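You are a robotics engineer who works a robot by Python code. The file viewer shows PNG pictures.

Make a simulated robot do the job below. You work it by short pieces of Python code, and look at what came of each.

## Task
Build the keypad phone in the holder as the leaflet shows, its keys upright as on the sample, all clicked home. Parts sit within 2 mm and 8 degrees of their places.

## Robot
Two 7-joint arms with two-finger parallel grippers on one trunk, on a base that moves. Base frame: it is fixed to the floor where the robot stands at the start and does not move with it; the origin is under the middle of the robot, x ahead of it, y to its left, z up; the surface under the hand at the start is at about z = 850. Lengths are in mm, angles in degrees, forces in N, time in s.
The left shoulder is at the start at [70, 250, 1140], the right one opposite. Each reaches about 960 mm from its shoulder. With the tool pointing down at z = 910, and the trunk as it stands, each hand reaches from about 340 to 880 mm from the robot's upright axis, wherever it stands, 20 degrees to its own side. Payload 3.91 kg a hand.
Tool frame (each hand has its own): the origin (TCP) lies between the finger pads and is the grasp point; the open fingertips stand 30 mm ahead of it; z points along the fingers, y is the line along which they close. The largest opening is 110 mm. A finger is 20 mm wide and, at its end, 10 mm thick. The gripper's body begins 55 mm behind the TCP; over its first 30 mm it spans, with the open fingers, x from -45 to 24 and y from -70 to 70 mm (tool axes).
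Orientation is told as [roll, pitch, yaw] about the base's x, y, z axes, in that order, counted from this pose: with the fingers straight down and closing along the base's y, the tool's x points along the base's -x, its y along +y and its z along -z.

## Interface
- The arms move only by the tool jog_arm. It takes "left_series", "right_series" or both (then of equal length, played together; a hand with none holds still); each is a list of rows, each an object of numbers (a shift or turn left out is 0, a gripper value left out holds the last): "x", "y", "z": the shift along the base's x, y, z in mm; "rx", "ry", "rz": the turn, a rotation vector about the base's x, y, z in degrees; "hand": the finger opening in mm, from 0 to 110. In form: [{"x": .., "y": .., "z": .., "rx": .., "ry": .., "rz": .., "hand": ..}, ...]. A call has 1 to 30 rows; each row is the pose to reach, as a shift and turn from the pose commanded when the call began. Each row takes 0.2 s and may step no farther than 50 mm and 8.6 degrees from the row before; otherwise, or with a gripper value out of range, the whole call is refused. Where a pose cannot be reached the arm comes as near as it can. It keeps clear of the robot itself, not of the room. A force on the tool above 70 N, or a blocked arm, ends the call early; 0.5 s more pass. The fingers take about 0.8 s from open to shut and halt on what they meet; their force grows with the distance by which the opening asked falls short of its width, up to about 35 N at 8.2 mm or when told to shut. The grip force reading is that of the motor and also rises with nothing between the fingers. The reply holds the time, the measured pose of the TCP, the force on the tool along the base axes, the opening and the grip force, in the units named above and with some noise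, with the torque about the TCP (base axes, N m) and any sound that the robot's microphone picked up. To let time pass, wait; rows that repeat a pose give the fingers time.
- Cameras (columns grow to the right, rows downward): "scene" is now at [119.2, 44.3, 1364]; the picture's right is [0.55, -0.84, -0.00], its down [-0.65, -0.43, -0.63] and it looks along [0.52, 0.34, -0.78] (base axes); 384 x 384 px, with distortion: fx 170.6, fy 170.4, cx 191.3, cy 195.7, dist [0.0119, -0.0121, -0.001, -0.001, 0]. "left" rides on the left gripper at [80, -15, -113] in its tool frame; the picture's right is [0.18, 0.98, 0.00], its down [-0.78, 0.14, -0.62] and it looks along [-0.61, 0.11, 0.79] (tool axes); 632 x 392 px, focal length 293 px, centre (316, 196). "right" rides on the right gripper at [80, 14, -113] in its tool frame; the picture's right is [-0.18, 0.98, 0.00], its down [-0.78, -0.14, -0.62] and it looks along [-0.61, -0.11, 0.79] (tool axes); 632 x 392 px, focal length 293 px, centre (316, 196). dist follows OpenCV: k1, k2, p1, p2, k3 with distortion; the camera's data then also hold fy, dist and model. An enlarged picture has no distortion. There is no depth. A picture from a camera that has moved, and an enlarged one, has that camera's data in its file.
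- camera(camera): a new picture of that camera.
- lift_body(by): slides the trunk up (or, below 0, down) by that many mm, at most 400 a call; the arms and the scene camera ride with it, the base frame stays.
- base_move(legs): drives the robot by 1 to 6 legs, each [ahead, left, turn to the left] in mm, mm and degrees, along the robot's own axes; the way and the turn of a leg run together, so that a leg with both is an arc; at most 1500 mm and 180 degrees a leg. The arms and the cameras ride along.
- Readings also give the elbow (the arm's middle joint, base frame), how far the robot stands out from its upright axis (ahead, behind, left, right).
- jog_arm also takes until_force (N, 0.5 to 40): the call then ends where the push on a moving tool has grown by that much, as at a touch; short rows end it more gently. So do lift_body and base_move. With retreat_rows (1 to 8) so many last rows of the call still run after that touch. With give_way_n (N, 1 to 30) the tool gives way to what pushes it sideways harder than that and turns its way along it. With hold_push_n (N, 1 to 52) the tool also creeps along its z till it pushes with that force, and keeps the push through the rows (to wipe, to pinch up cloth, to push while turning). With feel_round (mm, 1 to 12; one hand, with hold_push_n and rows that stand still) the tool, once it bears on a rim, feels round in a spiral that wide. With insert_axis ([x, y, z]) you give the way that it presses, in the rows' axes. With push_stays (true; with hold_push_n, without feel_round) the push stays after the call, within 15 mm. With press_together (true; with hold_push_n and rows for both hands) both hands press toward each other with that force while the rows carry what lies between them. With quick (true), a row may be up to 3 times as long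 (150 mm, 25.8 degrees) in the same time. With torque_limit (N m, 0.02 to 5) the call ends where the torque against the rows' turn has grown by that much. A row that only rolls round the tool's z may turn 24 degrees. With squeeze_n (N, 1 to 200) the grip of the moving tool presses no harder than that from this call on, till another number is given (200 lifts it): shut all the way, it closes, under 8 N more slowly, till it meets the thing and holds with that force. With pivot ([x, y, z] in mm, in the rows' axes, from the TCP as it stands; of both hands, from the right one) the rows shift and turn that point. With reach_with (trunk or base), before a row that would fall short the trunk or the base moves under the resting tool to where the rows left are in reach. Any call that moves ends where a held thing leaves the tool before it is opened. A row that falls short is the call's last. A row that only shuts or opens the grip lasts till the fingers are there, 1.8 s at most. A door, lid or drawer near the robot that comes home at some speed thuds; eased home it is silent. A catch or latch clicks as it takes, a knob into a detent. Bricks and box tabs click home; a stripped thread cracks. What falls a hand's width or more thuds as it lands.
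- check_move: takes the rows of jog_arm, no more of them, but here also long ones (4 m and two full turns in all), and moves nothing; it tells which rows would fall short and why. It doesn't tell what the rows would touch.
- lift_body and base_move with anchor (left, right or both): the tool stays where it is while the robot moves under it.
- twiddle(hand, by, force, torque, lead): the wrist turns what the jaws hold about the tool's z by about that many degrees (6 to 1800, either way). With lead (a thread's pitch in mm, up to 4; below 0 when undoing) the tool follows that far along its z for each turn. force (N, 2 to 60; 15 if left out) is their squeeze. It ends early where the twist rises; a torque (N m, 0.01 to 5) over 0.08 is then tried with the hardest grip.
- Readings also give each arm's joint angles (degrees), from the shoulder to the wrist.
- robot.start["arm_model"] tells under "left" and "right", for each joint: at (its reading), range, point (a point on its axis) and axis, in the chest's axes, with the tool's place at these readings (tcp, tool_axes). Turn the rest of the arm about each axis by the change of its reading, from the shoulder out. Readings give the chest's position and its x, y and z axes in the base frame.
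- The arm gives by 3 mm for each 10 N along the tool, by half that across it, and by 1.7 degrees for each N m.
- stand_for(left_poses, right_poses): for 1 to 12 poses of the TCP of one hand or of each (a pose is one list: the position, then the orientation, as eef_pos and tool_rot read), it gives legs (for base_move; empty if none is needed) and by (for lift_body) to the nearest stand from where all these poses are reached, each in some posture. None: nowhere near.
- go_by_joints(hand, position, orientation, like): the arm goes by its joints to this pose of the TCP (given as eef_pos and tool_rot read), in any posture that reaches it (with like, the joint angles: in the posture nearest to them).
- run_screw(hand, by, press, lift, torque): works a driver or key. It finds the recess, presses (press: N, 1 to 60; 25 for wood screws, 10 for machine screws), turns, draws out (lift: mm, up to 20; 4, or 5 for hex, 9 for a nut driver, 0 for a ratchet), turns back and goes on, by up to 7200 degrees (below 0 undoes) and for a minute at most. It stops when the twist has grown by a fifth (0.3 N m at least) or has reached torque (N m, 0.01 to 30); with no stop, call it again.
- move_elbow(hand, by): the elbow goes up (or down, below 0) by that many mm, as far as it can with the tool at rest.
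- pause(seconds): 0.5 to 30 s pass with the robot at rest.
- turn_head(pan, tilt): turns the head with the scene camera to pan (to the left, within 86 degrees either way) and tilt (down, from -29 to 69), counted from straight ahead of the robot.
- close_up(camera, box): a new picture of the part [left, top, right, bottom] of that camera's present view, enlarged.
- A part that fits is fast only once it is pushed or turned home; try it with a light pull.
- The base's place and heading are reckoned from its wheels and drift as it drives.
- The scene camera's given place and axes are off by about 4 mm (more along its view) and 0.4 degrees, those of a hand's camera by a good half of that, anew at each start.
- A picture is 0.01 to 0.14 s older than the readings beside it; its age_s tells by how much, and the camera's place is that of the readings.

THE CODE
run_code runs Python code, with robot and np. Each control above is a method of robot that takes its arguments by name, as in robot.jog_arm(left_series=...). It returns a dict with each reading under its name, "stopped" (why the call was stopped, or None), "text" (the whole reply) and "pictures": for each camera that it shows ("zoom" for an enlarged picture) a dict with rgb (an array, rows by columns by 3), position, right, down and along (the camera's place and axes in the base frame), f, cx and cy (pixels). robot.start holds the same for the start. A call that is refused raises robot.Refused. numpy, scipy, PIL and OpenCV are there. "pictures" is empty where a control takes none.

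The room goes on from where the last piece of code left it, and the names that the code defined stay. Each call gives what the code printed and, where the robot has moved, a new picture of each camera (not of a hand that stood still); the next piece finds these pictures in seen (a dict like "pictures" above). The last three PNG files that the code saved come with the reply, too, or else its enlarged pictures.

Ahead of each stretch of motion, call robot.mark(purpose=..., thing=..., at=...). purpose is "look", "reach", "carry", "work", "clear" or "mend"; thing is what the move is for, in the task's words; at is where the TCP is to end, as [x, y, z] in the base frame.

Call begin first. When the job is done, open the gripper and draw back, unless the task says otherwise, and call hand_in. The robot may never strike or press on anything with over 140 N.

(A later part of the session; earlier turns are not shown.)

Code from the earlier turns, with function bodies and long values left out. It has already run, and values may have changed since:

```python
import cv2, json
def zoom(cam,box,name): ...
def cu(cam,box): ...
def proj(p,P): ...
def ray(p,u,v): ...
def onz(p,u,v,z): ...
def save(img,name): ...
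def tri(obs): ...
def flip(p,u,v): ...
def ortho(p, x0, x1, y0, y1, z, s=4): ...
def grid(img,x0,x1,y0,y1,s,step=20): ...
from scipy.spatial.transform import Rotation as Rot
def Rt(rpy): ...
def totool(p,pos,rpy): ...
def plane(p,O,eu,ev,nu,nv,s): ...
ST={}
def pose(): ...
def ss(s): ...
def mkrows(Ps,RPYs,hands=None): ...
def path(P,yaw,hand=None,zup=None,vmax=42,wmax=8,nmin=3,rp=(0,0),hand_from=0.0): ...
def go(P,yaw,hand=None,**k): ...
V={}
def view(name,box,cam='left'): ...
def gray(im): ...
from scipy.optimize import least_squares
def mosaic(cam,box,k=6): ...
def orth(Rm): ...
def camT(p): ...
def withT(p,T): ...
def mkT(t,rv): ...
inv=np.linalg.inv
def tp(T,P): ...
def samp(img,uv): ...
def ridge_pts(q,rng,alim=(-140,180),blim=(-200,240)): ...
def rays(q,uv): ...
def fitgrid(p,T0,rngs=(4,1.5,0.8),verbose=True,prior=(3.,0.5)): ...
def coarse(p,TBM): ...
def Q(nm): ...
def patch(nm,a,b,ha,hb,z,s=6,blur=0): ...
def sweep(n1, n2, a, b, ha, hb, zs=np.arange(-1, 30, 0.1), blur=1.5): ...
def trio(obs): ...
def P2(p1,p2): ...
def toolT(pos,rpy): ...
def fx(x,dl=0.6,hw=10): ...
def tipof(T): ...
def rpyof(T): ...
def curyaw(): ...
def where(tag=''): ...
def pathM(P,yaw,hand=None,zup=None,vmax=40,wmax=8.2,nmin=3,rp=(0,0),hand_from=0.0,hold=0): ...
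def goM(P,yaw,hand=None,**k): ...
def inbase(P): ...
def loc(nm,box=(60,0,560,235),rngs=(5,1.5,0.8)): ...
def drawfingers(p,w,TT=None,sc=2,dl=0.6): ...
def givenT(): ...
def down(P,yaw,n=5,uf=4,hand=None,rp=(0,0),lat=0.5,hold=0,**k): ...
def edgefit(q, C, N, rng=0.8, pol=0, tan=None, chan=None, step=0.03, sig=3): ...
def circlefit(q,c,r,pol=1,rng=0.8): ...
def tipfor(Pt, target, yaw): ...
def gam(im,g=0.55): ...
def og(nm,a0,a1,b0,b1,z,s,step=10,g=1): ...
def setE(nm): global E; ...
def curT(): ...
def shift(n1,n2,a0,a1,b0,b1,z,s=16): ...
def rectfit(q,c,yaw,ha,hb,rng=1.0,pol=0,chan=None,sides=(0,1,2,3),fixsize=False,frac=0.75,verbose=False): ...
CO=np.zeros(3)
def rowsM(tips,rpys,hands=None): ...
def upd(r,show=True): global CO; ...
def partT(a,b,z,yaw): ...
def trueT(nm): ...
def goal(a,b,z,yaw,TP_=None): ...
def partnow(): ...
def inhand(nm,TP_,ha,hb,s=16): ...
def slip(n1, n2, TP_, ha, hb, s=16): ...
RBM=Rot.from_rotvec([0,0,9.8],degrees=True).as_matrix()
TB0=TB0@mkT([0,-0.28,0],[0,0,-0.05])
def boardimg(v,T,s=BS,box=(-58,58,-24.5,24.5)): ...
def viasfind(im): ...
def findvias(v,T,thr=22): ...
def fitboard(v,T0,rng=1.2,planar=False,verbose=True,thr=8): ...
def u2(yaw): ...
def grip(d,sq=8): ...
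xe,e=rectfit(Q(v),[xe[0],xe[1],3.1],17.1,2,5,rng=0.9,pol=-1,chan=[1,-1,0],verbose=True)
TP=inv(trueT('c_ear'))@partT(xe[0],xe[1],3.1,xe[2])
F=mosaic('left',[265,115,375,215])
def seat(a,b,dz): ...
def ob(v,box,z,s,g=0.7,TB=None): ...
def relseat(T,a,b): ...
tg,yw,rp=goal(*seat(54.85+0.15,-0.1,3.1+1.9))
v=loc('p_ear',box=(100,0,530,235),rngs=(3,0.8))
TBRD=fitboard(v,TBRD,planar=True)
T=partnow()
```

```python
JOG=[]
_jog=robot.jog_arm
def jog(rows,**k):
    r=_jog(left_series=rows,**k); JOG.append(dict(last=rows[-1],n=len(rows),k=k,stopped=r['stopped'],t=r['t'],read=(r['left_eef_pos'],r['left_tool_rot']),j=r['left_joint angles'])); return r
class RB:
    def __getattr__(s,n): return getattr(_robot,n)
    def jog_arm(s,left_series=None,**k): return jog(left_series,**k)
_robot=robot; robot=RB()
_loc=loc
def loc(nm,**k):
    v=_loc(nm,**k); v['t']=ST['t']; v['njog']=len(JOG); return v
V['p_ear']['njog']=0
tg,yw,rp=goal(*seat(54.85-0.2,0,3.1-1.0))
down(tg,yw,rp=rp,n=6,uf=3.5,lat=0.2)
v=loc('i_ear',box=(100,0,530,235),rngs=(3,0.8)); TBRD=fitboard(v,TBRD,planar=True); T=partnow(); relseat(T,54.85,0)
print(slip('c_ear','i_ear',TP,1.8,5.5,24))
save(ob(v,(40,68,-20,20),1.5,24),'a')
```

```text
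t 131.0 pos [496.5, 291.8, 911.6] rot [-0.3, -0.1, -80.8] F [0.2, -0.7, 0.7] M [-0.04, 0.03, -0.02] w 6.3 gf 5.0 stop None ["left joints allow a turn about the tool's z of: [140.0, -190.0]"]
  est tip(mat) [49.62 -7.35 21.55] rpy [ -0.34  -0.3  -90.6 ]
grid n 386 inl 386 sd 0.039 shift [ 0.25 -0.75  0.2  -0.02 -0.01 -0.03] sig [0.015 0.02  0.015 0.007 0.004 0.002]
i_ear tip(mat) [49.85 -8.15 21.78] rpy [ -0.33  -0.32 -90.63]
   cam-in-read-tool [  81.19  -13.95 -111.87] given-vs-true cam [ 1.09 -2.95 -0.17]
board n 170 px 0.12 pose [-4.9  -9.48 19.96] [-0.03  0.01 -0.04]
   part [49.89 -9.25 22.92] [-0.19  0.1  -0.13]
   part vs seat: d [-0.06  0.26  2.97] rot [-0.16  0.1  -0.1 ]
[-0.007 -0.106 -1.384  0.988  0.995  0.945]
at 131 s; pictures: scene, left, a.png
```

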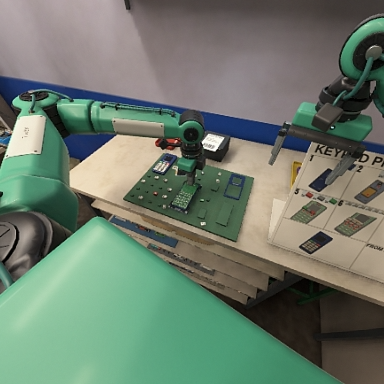

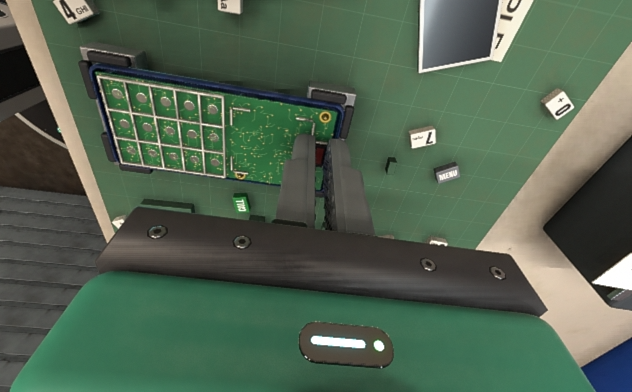

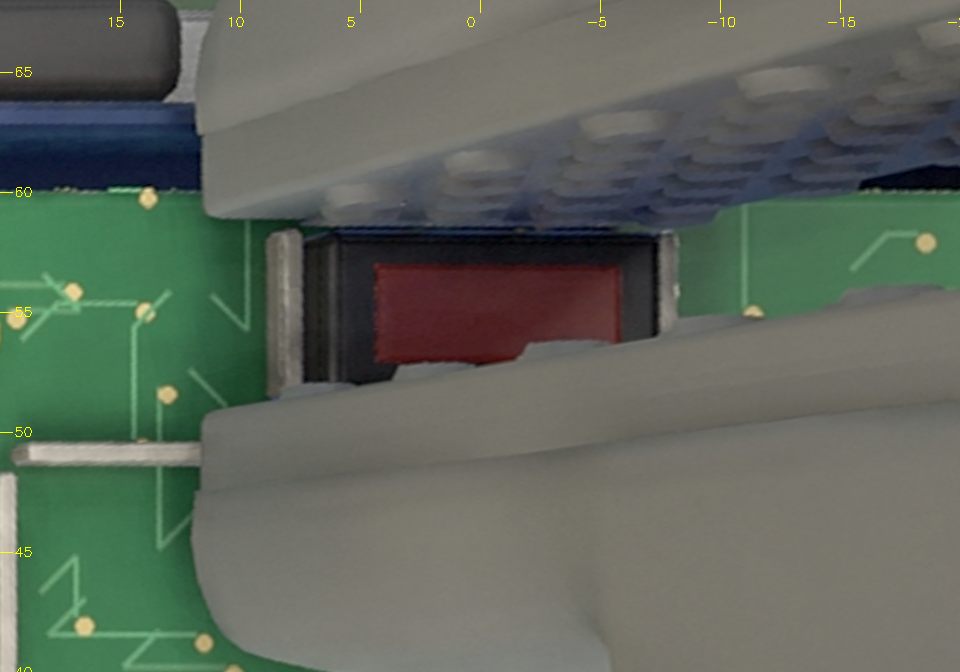

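```python
robot.mark(purpose="work",thing="earpiece",at=inbase(tipof(curT())))
r=upd(robot.jog_arm(left_series=[{}]*4,hold_push_n=7))
v=loc('i_ear2',box=(100,0,530,235),rngs=(3,0.8)); TBRD=fitboard(v,TBRD,planar=True); T=partnow(); relseat(T,54.85,0)
print(slip('c_ear','i_ear2',TP,1.8,5.5,24))
save(ob(v,(40,68,-20,20),1.5,24),'a')
# display, seen from earlier views
for n in('h_earseat','v1'):
    print(n,rectfit(Q(n),[107,64.5,3.1],-70,21,19,rng=3,pol=-1,verbose=True))
save(np.hstack([og(n,70,145,25,105,3.1,9,5) for n in('h_earseat','v1')]),'b')
```

```text
t 132.0 pos [496.2, 291.7, 911.4] rot [-0.2, 0.0, -80.7] F [0.9, 0.2, 7.0] M [0.04, 0.02, -0.03] w 6.3 gf 5.6 stop None ['left_mean force: [1.17, 0.25, 5.98]', 'right_mean force: [-0.08, 0.09, 0.27]', "left joints allow a turn about the tool's z of: [140.0, -190.0]"]
grid n 382 inl 382 sd 0.039 shift [-0.01 -0.01 -0.11 -0.02 -0.03 -0.04] sig [0.015 0.02  0.015 0.007 0.004 0.002]
i_ear2 tip(mat) [49.6  -8.22 21.51] rpy [ -0.2   -0.24 -90.57]
   cam-in-read-tool [  81.1   -12.95 -113.16] given-vs-true cam [ 2.1  -3.03  1.23]
board n 171 px 0.11 pose [-5.04 -9.45 19.96] [-0.03  0.01 -0.09]
   part [49.63 -9.32 22.65] [-0.11 -0.03 -0.07]
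   part vs seat: d [-0.17  0.21  2.69] rot [-0.08 -0.03  0.02]
[ 0.    -0.115 -1.35   0.99   0.997  0.942]
[(0, np.float64(-0.0), np.float32(597.0)), (1, np.float64(0.02), np.float32(98.0)), (2, np.float64(0.0), np.float32(0.0)), (3, np.float64(-0.0), np.float32(578.0))]
h_earseat (array([107.325,  62.426, -69.535,  18.16 ,  18.881]), 0.006)
[(0, np.float64(-0.01), np.float32(388.0)), (1, np.float64(-0.03), np.float32(23.0)), (2, np.float64(-0.0), np.float32(265.0)), (3, np.float64(-0.01), np.float32(468.0))]
v1 (array([106.344,  65.976, -69.518,  20.938,  18.769]), 0.018)
at 132 s; pictures: scene, a.png, b.png
```

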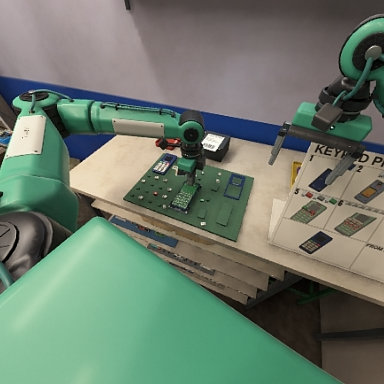

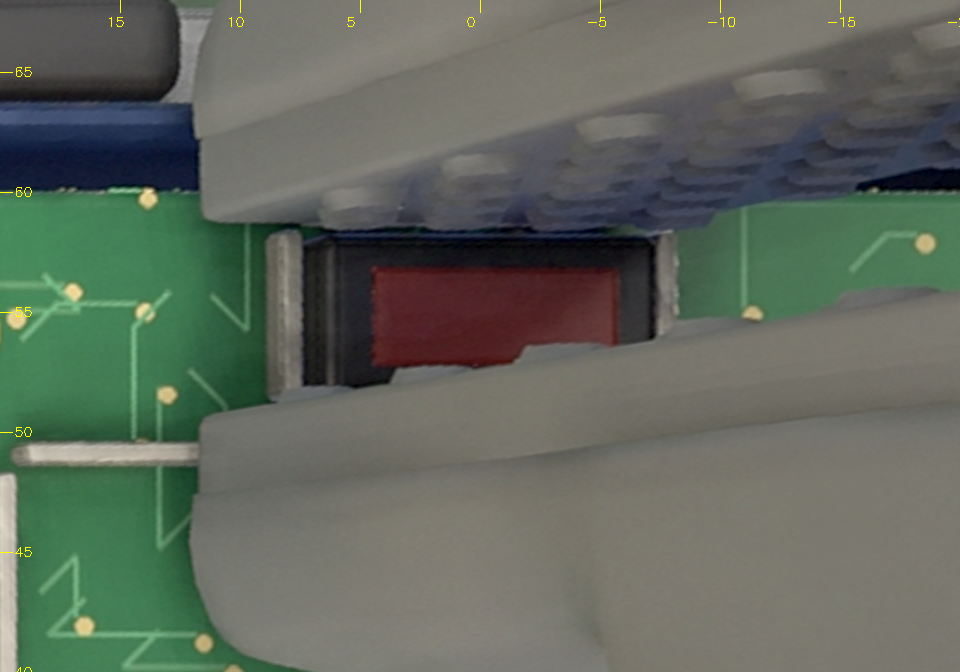

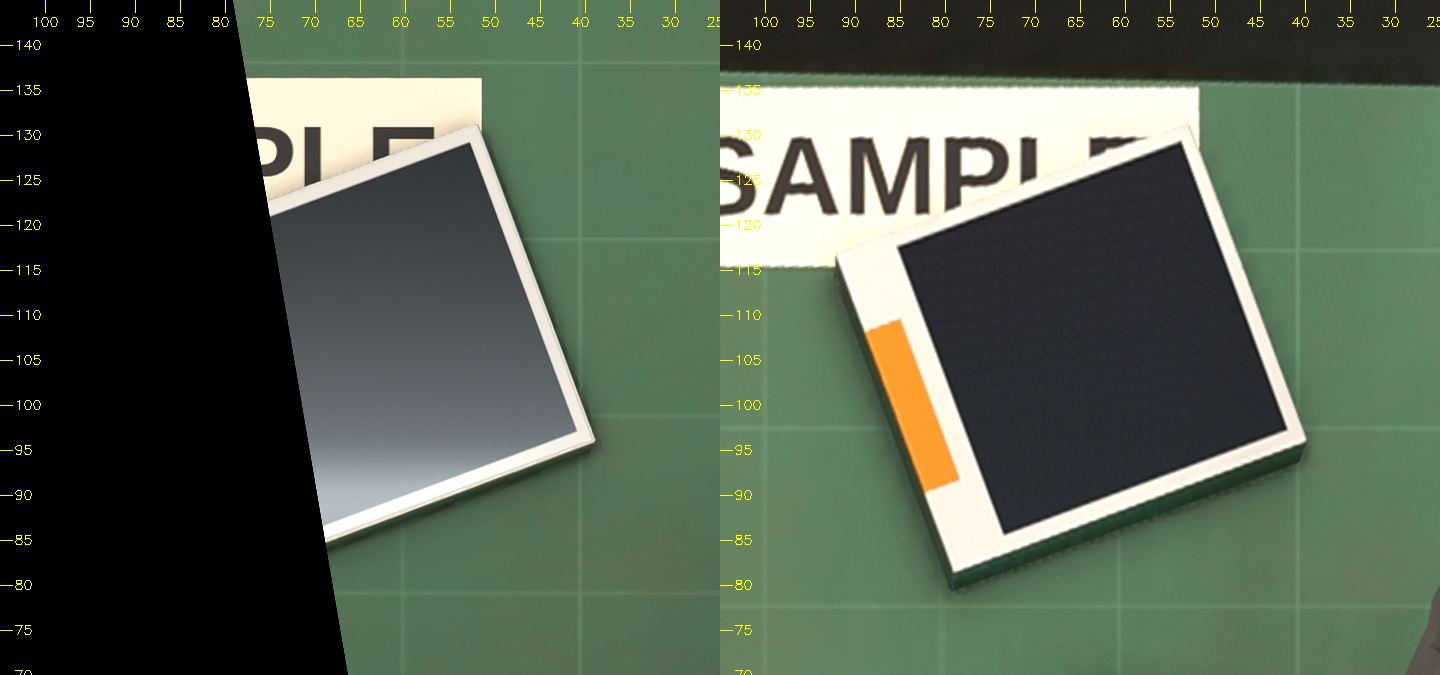

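```python
def release(w,dz=0.0):
    T0=curT(); p0=tipof(T0); r0=rpyof(T0)
    if np.linalg.norm(CO)>0.1 or dz:
        rows=rowsM([p0+[0,0,dz]]*2,[r0]*2,[None,w])
    else: rows=[{'hand':w}]
    return upd(robot.jog_arm(left_series=rows))
robot.mark(purpose="clear",thing="earpiece",at=inbase(tipof(curT())+[0,0,15]))
release(16,0.1)
robot.mark(purpose="reach",thing="display",at=inbase([106.3,65.9,1]))
goM([106.3,65.9,13],-69.5,hand=45,zup=37,nmin=9,hand_from=0.2,hold=1)
v=loc('h_dis',box=(60,0,580,235))
xd,e=rectfit(Q(v),[106.3,65.9,3.1],-69.5,21,18.9,rng=1,pol=-1,verbose=True); print(xd,e)
print(sweep('h_dis','h_earseat',97,39.5,3,3,zs=np.arange(1,6,.1)))
TBRD=fitboard(v,TBRD,planar=True)
save(og(v,70,145,25,105,3.1,9,5),'b'); save(ob(v,(40,68,-20,20),2.9,24),'a')
```

```text
t 132.8 pos [498.2, 291.3, 909.9] rot [-0.2, -0.1, -80.7] F [-0.2, 0.1, 0.0] M [0.04, -0.01, 0.02] w 15.9 gf 0.1 stop None ["left joints allow a turn about the tool's z of: [140.0, -190.0]"]
t 135.0 pos [538.2, 373.5, 903.3] rot [0.0, 0.5, -59.8] F [-1.0, 0.1, 0.4] M [0.0, 0.01, -0.01] w 44.6 gf 0.0 stop None ["left joints allow a turn about the tool's z of: [150.0, -190.0]"]
  est tip(mat) [105.01  65.38  13.09] rpy [ -0.09   0.27 -69.67]
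grid n 269 inl 269 sd 0.041 shift [-1.48  0.76  0.65  0.11 -0.02  0.01] sig [0.026 0.021 0.018 0.008 0.007 0.004]
h_dis tip(mat) [103.59  66.43  13.63] rpy [-3.000e-02  3.700e-01 -6.966e+01]
   cam-in-read-tool [  82.41  -14.27 -111.99] given-vs-true cam [ 1.7  -1.45 -0.18]
[(0, np.float64(-0.01), np.float32(316.0)), (1, np.float64(0.02), np.float32(180.0)), (2, np.float64(-0.01), np.float32(336.0)), (3, np.float64(-0.01), np.float32(383.0))]
[106.377  65.053 -69.515  20.915  18.924] 0.018
[96.28, 41.36, 3.1, 0.99]
board n 92 px 0.07 pose [-5.59 -9.61 19.96] [-0.03  0.01 -0.11]
at 135 s; pictures: scene, left, b.png, a.png
```

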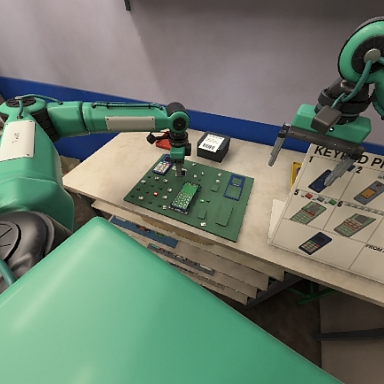

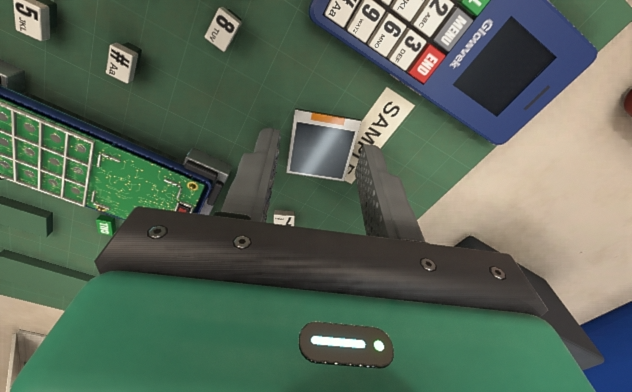

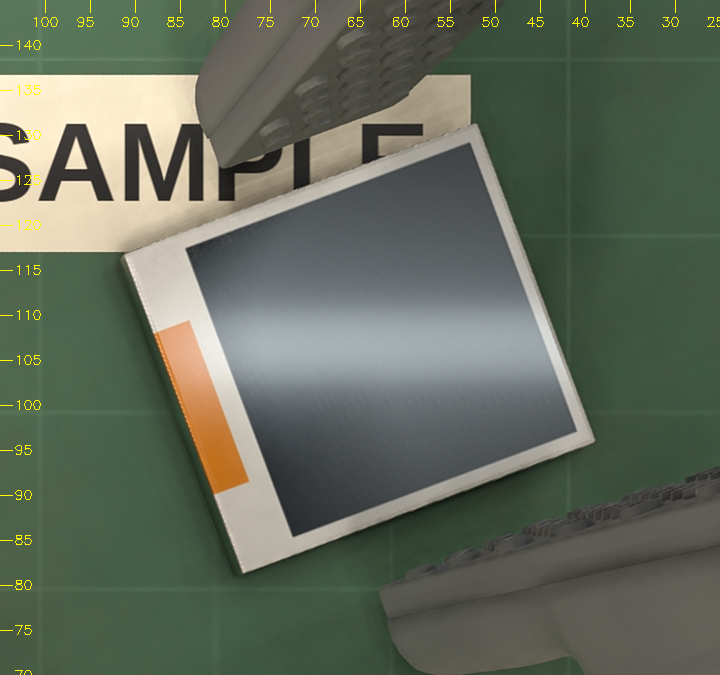

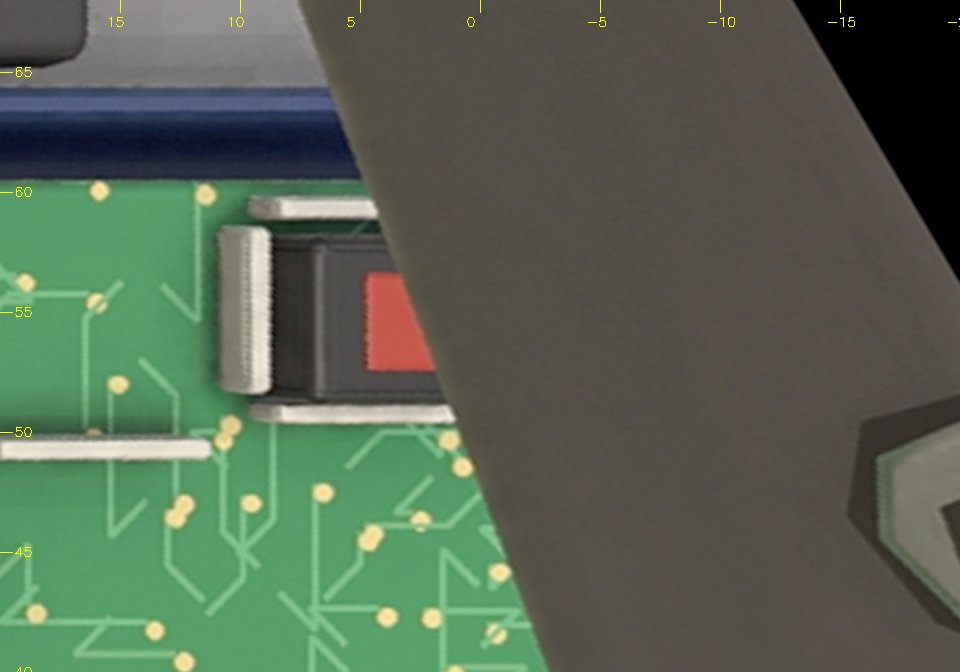

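```python
p0=tipof(curT()); g=np.array([xd[0],xd[1],1.5]); g[:2]+=0.15*(p0[:2]-g[:2])
down(g,xd[2],n=4,uf=3.5,lat=0.3,hold=1)
v=loc('g_dis',box=(100,0,530,235),rngs=(3,0.8))
p0=tipof(curT()); d=np.array([xd[0],xd[1],1.4])-p0; print(d)
grip(0.7*d if np.linalg.norm(d)>0.7 else [0,0,0],8)
v=loc('c_dis',box=(100,0,530,235),rngs=(3,0.8))
xd,e=rectfit(Q(v),[xd[0],xd[1],3.1],xd[2],20.92,18.92,rng=1,pol=-1,sides=(0,1,2),fixsize=True,verbose=True); print(xd,e)
TP=inv(trueT('c_dis'))@partT(xd[0],xd[1],3.1,xd[2]); print(TP.round(2))
save(og(v,70,145,25,105,3.1,9,5),'b')
```

```text
t 136.2 pos [541.3, 373.6, 890.7] rot [0.2, 0.1, -59.7] F [-0.2, 0.1, 0.3] M [0.02, 0.0, 0.05] w 44.6 gf 0.0 stop None ["left joints allow a turn about the tool's z of: [150.0, -190.0]"]
  est tip(mat) [106.84  65.8    1.03] rpy [ 1.700e-01 -3.000e-02 -6.956e+01]
grid n 216 inl 216 sd 0.038 shift [ 0.35 -0.06  0.5  -0.18  0.13 -0.07] sig [0.028 0.032 0.021 0.012 0.009 0.005]
g_dis tip(mat) [106.77  65.23   1.65] rpy [-1.000e-02 -1.500e-01 -6.963e+01]
   cam-in-read-tool [  81.52  -13.7  -113.61] given-vs-true cam [ 2.24 -2.    0.95]
[-0.39496244 -0.17295878 -0.25251874]
t 137.2 pos [540.3, 373.8, 892.9] rot [0.1, 0.0, -59.7] F [-0.8, -0.3, -0.1] M [-0.03, 0.0, -0.01] w 37.4 gf 6.9 stop None ['left_mean force: [-0.09, -0.34, -0.11]', 'right_mean force: [-0.07, 0.12, 0.2]', "left joints allow a turn about the tool's z of: [150.0, -190.0]"]
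grid n 215 inl 215 sd 0.039 shift [ 0.92 -0.09 -1.42  0.    0.09  0.02] sig [0.03  0.032 0.021 0.012 0.009 0.005]
c_dis tip(mat) [106.51  65.47   2.36] rpy [ -0.19  -0.22 -69.61]
   cam-in-read-tool [  80.79  -12.01 -111.82] given-vs-true cam [ 3.15 -2.01  0.59]
[(0, np.float64(-0.13), np.float32(286.0)), (1, np.float64(-0.01), np.float32(251.0)), (2, np.float64(-0.04), np.float32(299.0))]
[106.669  65.657 -69.363  20.924  18.92 ] 0.061
[[-1.    0.   -0.    0.12]
 [ 0.    1.   -0.    0.21]
 [ 0.   -0.   -1.   29.26]
 [ 0.    0.    0.    1.  ]]
at 137 s; pictures: scene, left, b.png
```

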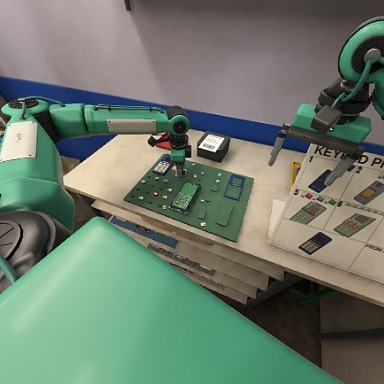

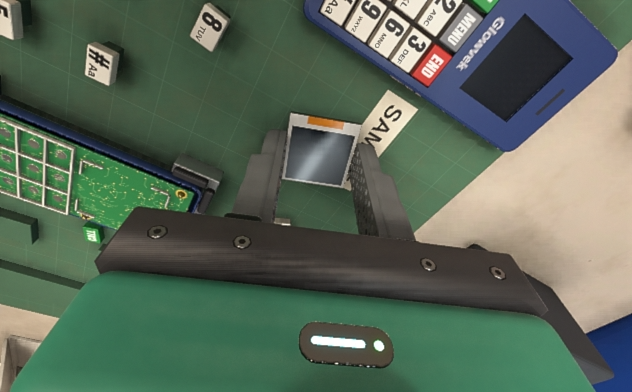

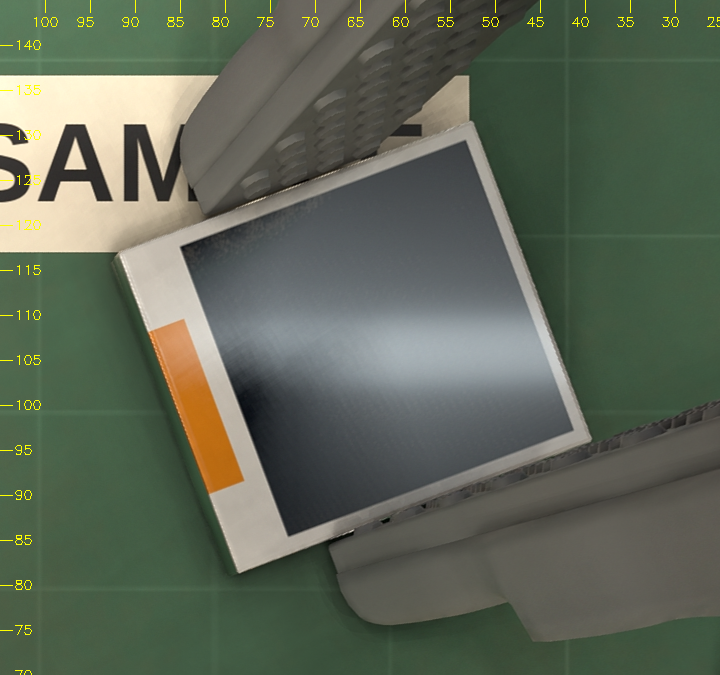

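```python
def rectedges(a0,a1,b0,b1,z=0,n=12,frac=0.8,pol=-1,sides=(0,1,2,3)):
    C=[];N=[]; ca,cb,ha,hb=(a0+a1)/2,(b0+b1)/2,(a1-a0)/2,(b1-b0)/2
    for k,(nn,t,h,l) in enumerate((([1,0,0],[0,1,0],ha,hb),([0,1,0],[1,0,0],hb,ha),([-1,0,0],[0,1,0],ha,hb),([0,-1,0],[1,0,0],hb,ha))):
        if k in sides:
            for u in np.linspace(-frac,frac,n): C.append(np.array([ca,cb,z])+np.array(nn)*h+np.array(t)*u*l);N.append(np.array(nn,float)*(1 if pol>0 else -1))
    return np.array(C,float),np.array(N,float)
def fit6(v,T0,C,N,rng=0.8,prior=(3,3,3,1,1,5),chan=None,verbose=True):
    # edges rise in brightness along N
    T=T0.copy(); q=Q(v)
    for it in range(3):
        qq=withT(q,inv(T)@camT(q)); d,w=edgefit(qq,C,N,rng if it==0 else min(rng,0.4),1,chan=chan)
        rc=rays(qq,proj(qq,C+d[:,None]*N)); ok=w>0.25*np.median(w)
        def res(x):
            Tc=inv(T0@mkT(x[:3],x[3:]))@camT(q); dd=rc@Tc[:3,:3].T; X=Tc[:3,3]+dd*((C[:,2]-Tc[2,3])/dd[:,2])[:,None]
            return np.r_[((X-C)*N).sum(1)[ok],0.1*x/np.array(prior)]
        X0=inv(T0)@T; s=least_squares(res,np.r_[X0[:3,3],Rot.from_matrix(X0[:3,:3]).as_rotvec(degrees=True)],loss='cauchy',f_scale=0.06); T=T0@mkT(s.x[:3],s.x[3:])
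    if verbose: print('fit6 n',ok.sum(),'res %.3f'%np.median(np.abs(s.fun[:-6])),'pose',T[:3,3].round(2),Rot.from_matrix(T[:3,:3]).as_euler('xyz',degrees=True).round(2))
    return T
x0,e=rectfit(Q('g_dis'),[106.38,65.05,3.1],-69.5,20.92,18.92,rng=1,pol=-1); print(x0,e)
TD0=partT(x0[0],x0[1],3.1,x0[2]); cs=tp(TD0,[2.3,0,0])
xs,e=rectfit(Q('g_dis'),cs,x0[2],17,17,rng=1,pol=1); print(xs,e); so=tp(inv(TD0),[xs[0],xs[1],3.1]); print(so)
DC,DN=rectedges(so[0]-xs[3],so[0]+xs[3],so[1]-xs[4],so[1]+xs[4],pol=1)
fit6(V['h_dis'],TD0,DC,DN); Td=fit6(V['c_dis'],TD0,DC,DN,rng=1)
TP=inv(trueT('c_dis'))@Td; print(TP.round(2))
```

```text
[106.362  65.044 -69.493  20.915  18.927] 0.01
[107.288  62.67  -69.572  16.882  17.148] 0.008
[2.54795619 0.03565483 0.        ]
fit6 n 48 res 0.015 pose [106.36  65.04   3.1 ] [  0.     0.   -69.49]
fit6 n 48 res 0.375 pose [106.36  65.04   3.1 ] [  0.     0.   -69.49]
[[-1.    0.   -0.   -0.35]
 [ 0.    1.   -0.   -0.29]
 [ 0.   -0.   -1.   29.26]
 [ 0.    0.    0.    1.  ]]
at 137 s; pictures: none, as the robot has not moved
```

```python
_lsq=least_squares
def least_squares(f,x0,**k):
    x0=np.array(x0,float); x0=np.where(np.abs(x0)<1e-6,0.0,x0)
    return _lsq(f,x0,**k)
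fit6(V['h_dis'],TD0,DC,DN); Td=fit6(V['c_dis'],TD0,DC,DN,rng=1)
TP=inv(trueT('c_dis'))@Td; print(TP.round(2))
assert TP[2,3]<29.3
tg,yw,rp=goal(*seat(27.3,-0.05,3.1+4.5)); print(tg,yw,rp)
robot.mark(purpose="carry",thing="display",at=inbase(tg-[0,0,4.5]))
goM(tg,yw,rp=rp,zup=38,nmin=10,hold=2)
v=loc('h_disseat',box=(60,0,580,235)); T=partnow(); TBRD=fitboard(v,TBRD,planar=True)
Td=fit6(v,T,DC,DN); TP=inv(trueT('h_disseat'))@Td; relseat(Td,27.3,-0.05)
save(ob(v,(-14,68,-28,28),1.5,14),'a')
```

```text
fit6 n 48 res 0.012 pose [106.36  65.06   3.1 ] [ 1.100e-01 -2.000e-02 -6.953e+01]
fit6 n 48 res 0.010 pose [106.31  65.89   3.79] [ 1.000e-02 -4.000e-02 -6.951e+01]
[[-1.    0.   -0.    0.46]
 [ 0.    1.   -0.   -0.05]
 [ 0.   -0.   -1.   28.57]
 [ 0.    0.    0.    1.  ]]
[22.17617375 -9.67206074 26.12765319] -0.21684209364417617 (np.float64(-0.20204315507033674), np.float64(-0.18172385522751114))
t 141.5 pos [469.6, 285.2, 915.7] rot [0.1, 0.4, 9.5] F [0.7, -0.5, -0.6] M [0.01, 0.01, 0.01] w 37.4 gf 6.6 stop None ['left_mean force: [-0.03, 0.09, 0.21]', 'right_mean force: [0.21, -0.22, -0.52]', "left joints allow a turn about the tool's z of: [240.0, -100.0]"]
  est tip(mat) [21.43 -9.47 25.86] rpy [-0.21  0.6  -0.42]
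grid n 533 inl 531 sd 0.045 shift [ 0.68 -0.44 -0.98  0.21 -0.38  0.09] sig [0.018 0.017 0.013 0.003 0.006 0.002]
h_disseat tip(mat) [23.07 -9.26 25.48] rpy [-0.    0.22 -0.33]
   cam-in-read-tool [  78.9   -13.4  -112.78] given-vs-true cam [0.21 0.47 0.77]
   part [22.62 -9.3  26.91] [ 0.2   0.4  -0.22]
board n 95 px 0.09 pose [-5.53 -9.53 19.96] [-0.03  0.01 -0.12]
fit6 n 48 res 0.012 pose [22.67 -9.3  26.8 ] [ 0.27  0.39 -0.19]
   part vs seat: d [0.9  0.33 6.85] rot [ 0.3   0.39 -0.06]
at 142 s; pictures: scene, left, a.png
```

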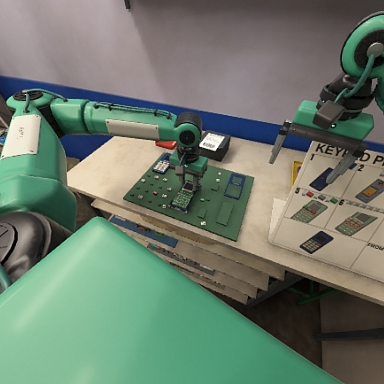

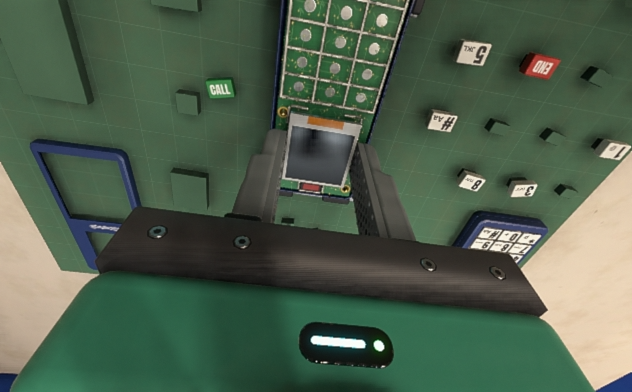

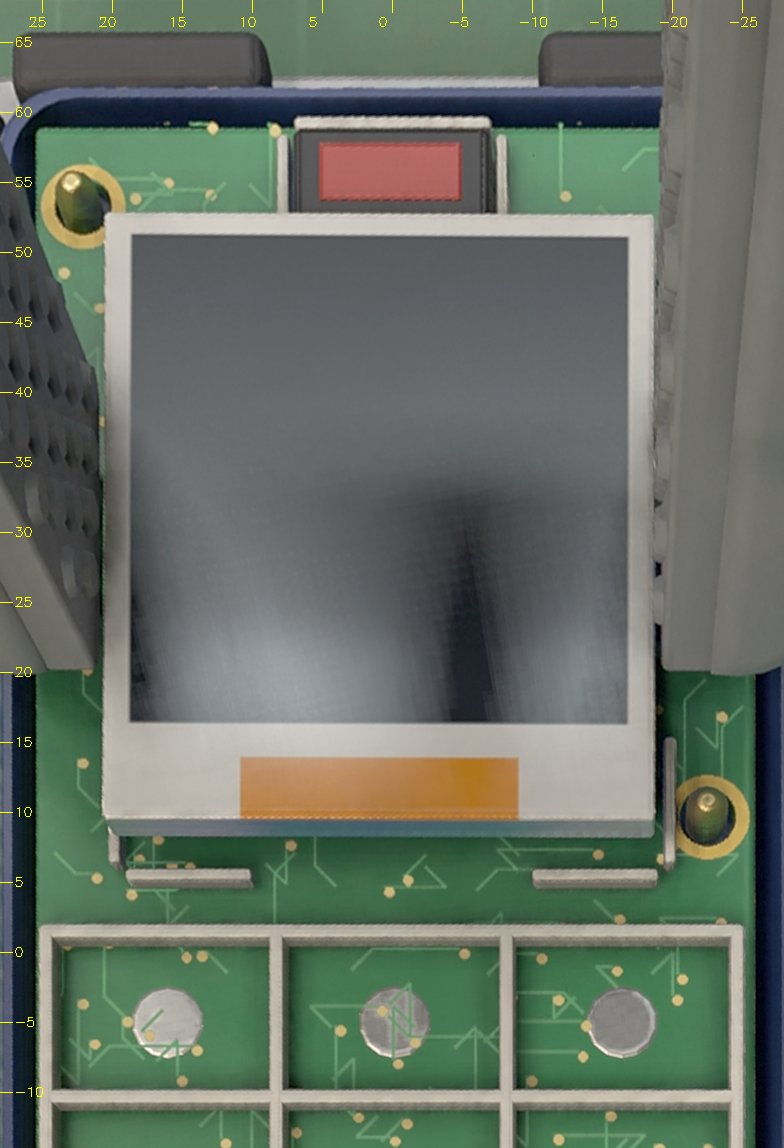

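```python
tg,yw,rp=goal(*seat(27.3+0.15,0,3.1-1.0))
down(tg,yw,rp=rp,n=7,uf=3.5,lat=0.2)
v=loc('i_dis',box=(100,0,530,235),rngs=(3,0.8)); T=partnow(); TBRD=fitboard(v,TBRD,planar=True)
Td=fit6(v,T,DC,DN); relseat(Td,27.3,-0.05)
save(ob(v,(-14,68,-28,28),1.5,14),'a')
```

```text
t 143.1 pos [471.0, 285.2, 912.2] rot [-0.3, -0.1, 10.0] F [0.1, -0.5, 1.5] M [0.0, 0.03, -0.01] w 37.4 gf 6.5 stop None ["left joints allow a turn about the tool's z of: [240.0, -100.0]"]
  est tip(mat) [24.72 -9.71 21.98] rpy [-0.4  -0.28  0.17]
grid n 402 inl 401 sd 0.042 shift [-2.1   0.38 -0.77  0.06 -0.07 -0.04] sig [0.019 0.022 0.014 0.005 0.006 0.003]
i_dis tip(mat) [22.82 -9.22 21.34] rpy [-0.34 -0.36  0.14]
   cam-in-read-tool [  79.87  -14.09 -111.87] given-vs-true cam [ 1.35 -0.6   0.63]
   part [22.41 -9.26 22.66] [-0.07 -0.18  0.27]
board n 98 px 0.06 pose [-5.19 -9.51 19.96] [-0.03  0.01  0.  ]
fit6 n 48 res 0.008 pose [22.4  -9.28 22.81] [ 0.14 -0.04  0.29]
   part vs seat: d [0.28 0.28 2.86] rot [ 0.17 -0.05  0.29]
at 143 s; pictures: scene, left, a.png
```

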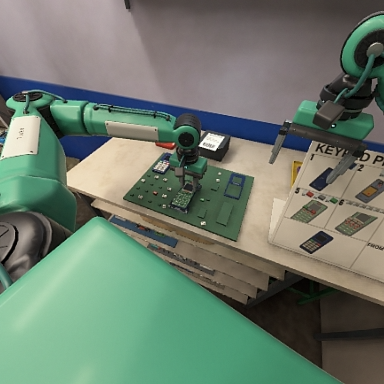

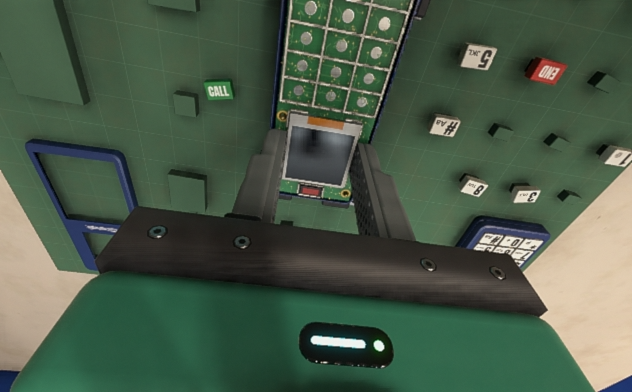

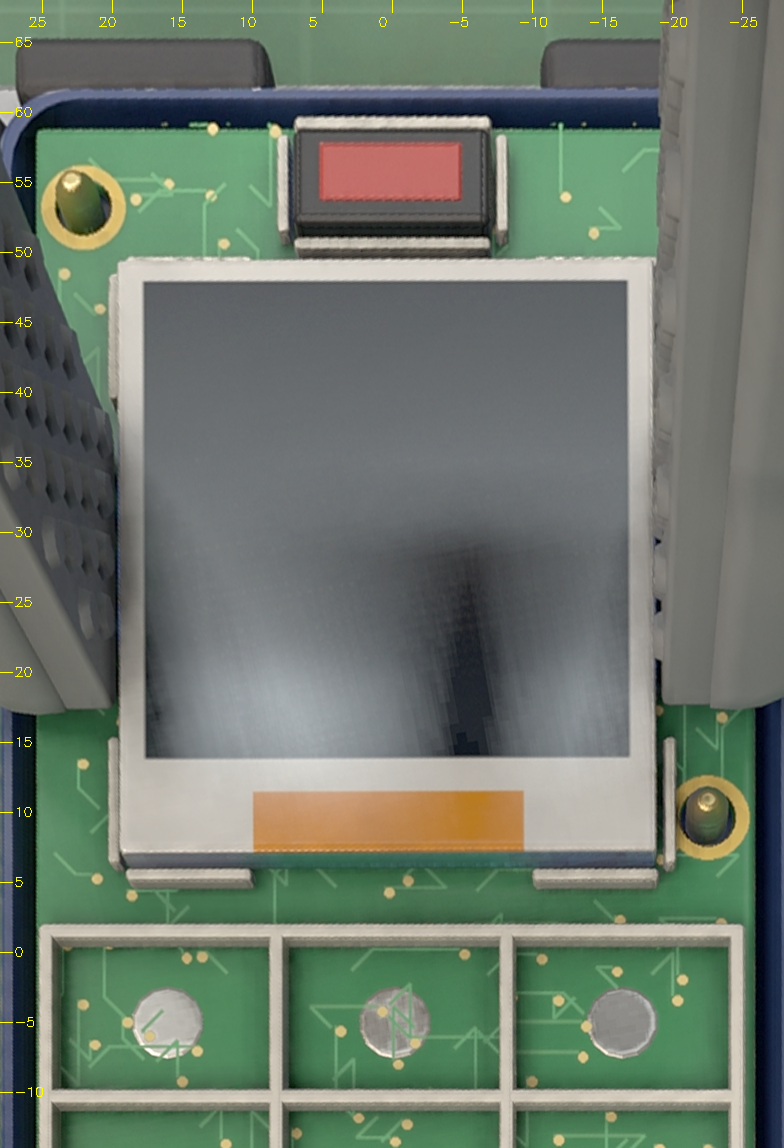

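```python
robot.mark(purpose="work",thing="display",at=inbase(tipof(curT())))
r=upd(robot.jog_arm(left_series=[{}]*4,hold_push_n=9))
v=loc('i_dis2',box=(60,0,580,235),rngs=(3,0.8)); T=partnow(); TBRD=fitboard(v,TBRD,planar=True)
Td=fit6(v,T,DC,DN); relseat(Td,27.3,-0.05)
robot.mark(purpose="clear",thing="display",at=inbase(tipof(curT())+[0,0,15]))
release(46,0.2)
v=loc('r_dis',box=(0,0,632,235),rngs=(3,0.8)); TBRD=fitboard(v,TBRD,planar=True)
Td=fit6(v,Td,DC,DN); relseat(Td,27.3,-0.05)
save(np.hstack([og(v,-15,20,-95,-55,6,16,5),og(v,-55,-20,80,120,13,16,5)]),'a')
print(robot.check_move(left_series=rowsM([[3,-70,15]],[[0,0,-80]]))['text'])
```

```text
t 144.1 pos [472.0, 285.5, 909.4] rot [-0.1, -0.3, 10.0] F [-1.0, -1.3, 8.0] M [0.0, 0.01, -0.02] w 37.5 gf 7.7 stop None ['left_mean force: [-0.32, -0.51, 6.44]', 'right_mean force: [0.15, -0.2, -0.08]', "left joints allow a turn about the tool's z of: [240.0, -100.0]"]
grid n 502 inl 500 sd 0.044 shift [-0.79  0.35  1.66 -0.24  0.09  0.02] sig [0.018 0.016 0.013 0.003 0.006 0.002]
i_dis2 tip(mat) [22.96 -9.23 20.01] rpy [-0.38 -0.47  0.16]
   cam-in-read-tool [  80.7   -12.06 -113.7 ] given-vs-true cam [1.29 1.1  0.8 ]
   part [22.55 -9.28 21.33] [-0.11 -0.29  0.3 ]
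board n 97 px 0.11 pose [-5.17 -9.51 19.96] [-0.03  0.01 -0.02]
fit6 n 48 res 0.010 pose [22.41 -9.29 22.74] [0.15 0.05 0.28]
   part vs seat: d [0.28 0.29 2.79] rot [0.18 0.04 0.3 ]
t 145.0 pos [470.2, 283.7, 911.7] rot [-0.2, -0.2, 10.0] F [-0.5, 0.5, 0.2] M [0.0, -0.03, 0.02] w 45.5 gf 0.0 stop None ["left joints allow a turn about the tool's z of: [240.0, -100.0]"]
grid n 582 inl 580 sd 0.044 shift [ 1.73  0.39 -2.38  0.07 -0.02 -0.04] sig [0.015 0.014 0.011 0.003 0.005 0.002]
r_dis tip(mat) [ 22.61 -10.22  19.98] rpy [-0.41 -0.39  0.12]
   cam-in-read-tool [  78.87  -11.09 -111.94] given-vs-true cam [1.39 1.66 1.41]
board n 107 px 0.08 pose [-5.19 -9.42 19.96] [-0.03  0.01 -0.15]
fit6 n 48 res 0.010 pose [22.25 -9.63 22.96] [ 0.09 -0.02  0.1 ]
   part vs seat: d [ 0.13 -0.09  3.  ] rot [ 0.12 -0.03  0.25]
every row is in reach
at 145 s; pictures: scene, left, a.png
```

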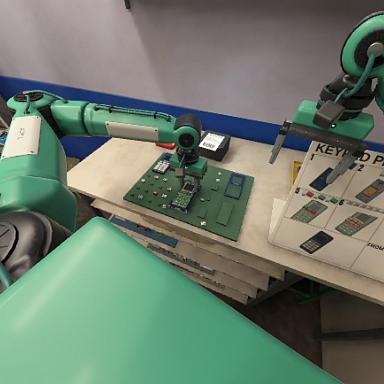

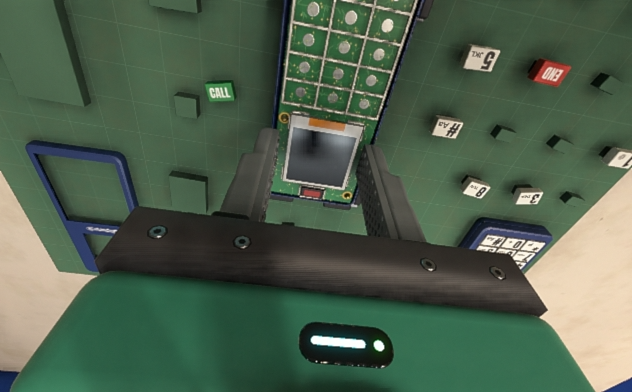

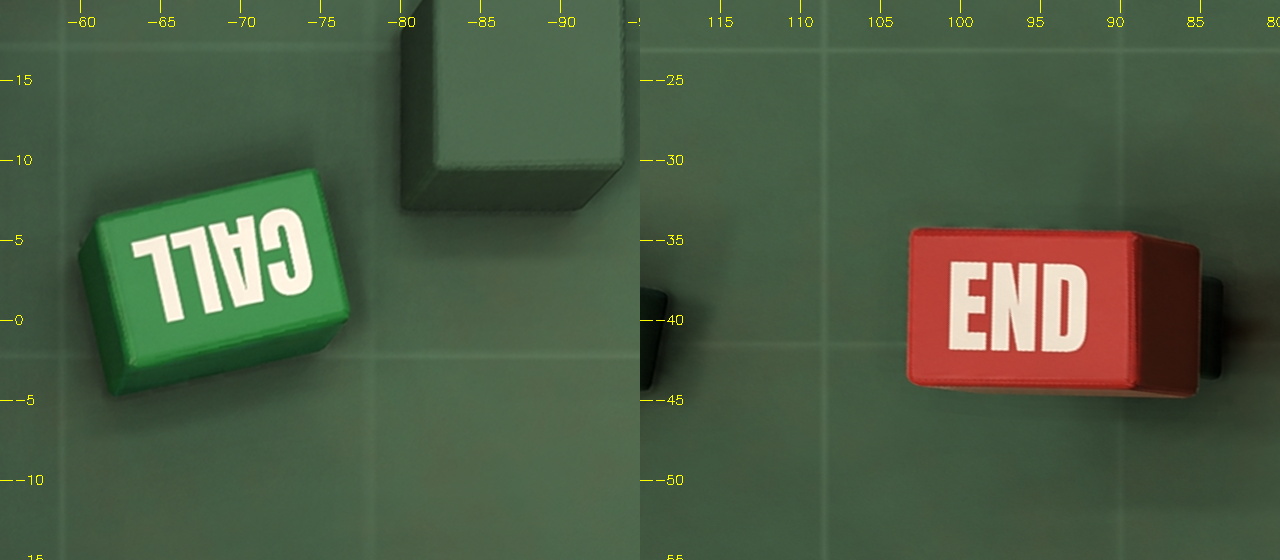

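```python
KA,KB,KH,KR=5.0,7.3,5.95,0.55
CH={'END':[1,-1,0],'CALL':[-1,1,0],'MENU':[.5,-1,.5]}
def keysil(v,T0,name,rng=1.5,ka=None,kb=None,verbose=True,bottom=False):
    ka=ka or KA; kb=kb or KB
    chan=CH.get(name,[.5,0,.5]); T=T0.copy(); q=Q(v)
    for it in range(4):
        qq=withT(q,inv(T)@camT(q)); c=qq['position']; C=[];N=[];J=[];S=[]
        for k,(n,t,h,l) in enumerate((([1,0,0],[0,1,0],ka,kb),([0,1,0],[-1,0,0],kb,ka),([-1,0,0],[0,-1,0],ka,kb),([0,-1,0],[1,0,0],kb,ka))):
            n=np.array(n,float);t=np.array(t,float); al=np.arctan2(h-c@n,c[2])
            if al<0 and not bottom: continue
            z=-KR+KR*np.sin(al) if al>=0 else -KH+KR+KR*np.sin(al)
            for u in np.linspace(-(l-1.2),l-1.2,12):
                C.append(n*(h-KR+KR*np.cos(al))+t*u+[0,0,z]);N.append(n);J.append([n[0],n[1],-u*np.pi/180]);S.append(k)
        C,N,J,S=np.array(C),np.array(N),np.array(J),np.array(S)
        d,w=edgefit(qq,C,N,rng if it<2 else 0.4,-1,chan=chan)
        x0=np.linalg.lstsq(np.vstack([J,1e-3*np.eye(3)]),np.r_[d,0,0,0],rcond=None)[0]
        s=least_squares(lambda y:np.r_[J@y-d,1e-3*y],x0,loss='cauchy',f_scale=0.08); T=T@mkT([s.x[0],s.x[1],0],[0,0,s.x[2]])
    yaw=Rot.from_matrix(T[:3,:3]).as_euler('xyz',degrees=True)[2]
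    if verbose: print('key',name,T[:3,3].round(2),'yaw %.2f'%yaw,'res %.3f'%np.median(np.abs(s.fun[:-3])),[(int(k),int(np.median(w[S==k])),round(float(np.median(s.fun[:-3][S==k])),2)) for k in np.unique(S)])
    return T
save(np.vstack([np.hstack([og(n,a-12,a+12,b-14,b+14,13,20,5) for n in('h_dis','r_dis','m5')]) for a,b in((-2,58),(-39,58))]),'a')
for nm,c in(('#',(-2,58)),('5',(-39,58))):
    for n in('h_dis','r_dis','m5','i_brd'):
        print(n,end=' '); keysil(V[n],partT(c[0],c[1],13,0),nm,rng=2.5)
```

```text
h_dis key # [-1.96 58.64 13.  ] yaw 0.53 res 0.006 [(2, 541, -0.0), (3, 411, 0.0)]
r_dis key # [-2.06 58.54 13.  ] yaw 0.56 res 0.008 [(0, 491, 0.0), (1, 566, -0.0)]
m5 key # [-2.07 58.54 13.  ] yaw 0.57 res 0.007 [(0, 448, 0.0), (1, 528, 0.01)]
i_brd key # [-2.05 58.53 13.  ] yaw 0.66 res 0.006 [(0, 440, -0.0), (1, 527, -0.0)]
h_dis key 5 [-32.  65.  13.] yaw 0.00 res 0.000 [(2, 0, 0.0), (3, 0, 0.0)]
r_dis key 5 [-39.05  58.25  13.  ] yaw 3.13 res 0.013 [(0, 442, 0.01), (1, 559, -0.01)]
m5 key 5 [-39.04  58.26  13.  ] yaw 3.15 res 0.010 [(0, 445, -0.01), (1, 524, 0.01)]
i_brd key 5 [-39.05  58.26  13.  ] yaw 3.19 res 0.011 [(0, 413, -0.01), (1, 506, 0.01)]
at 145 s; pictures: a.png
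```

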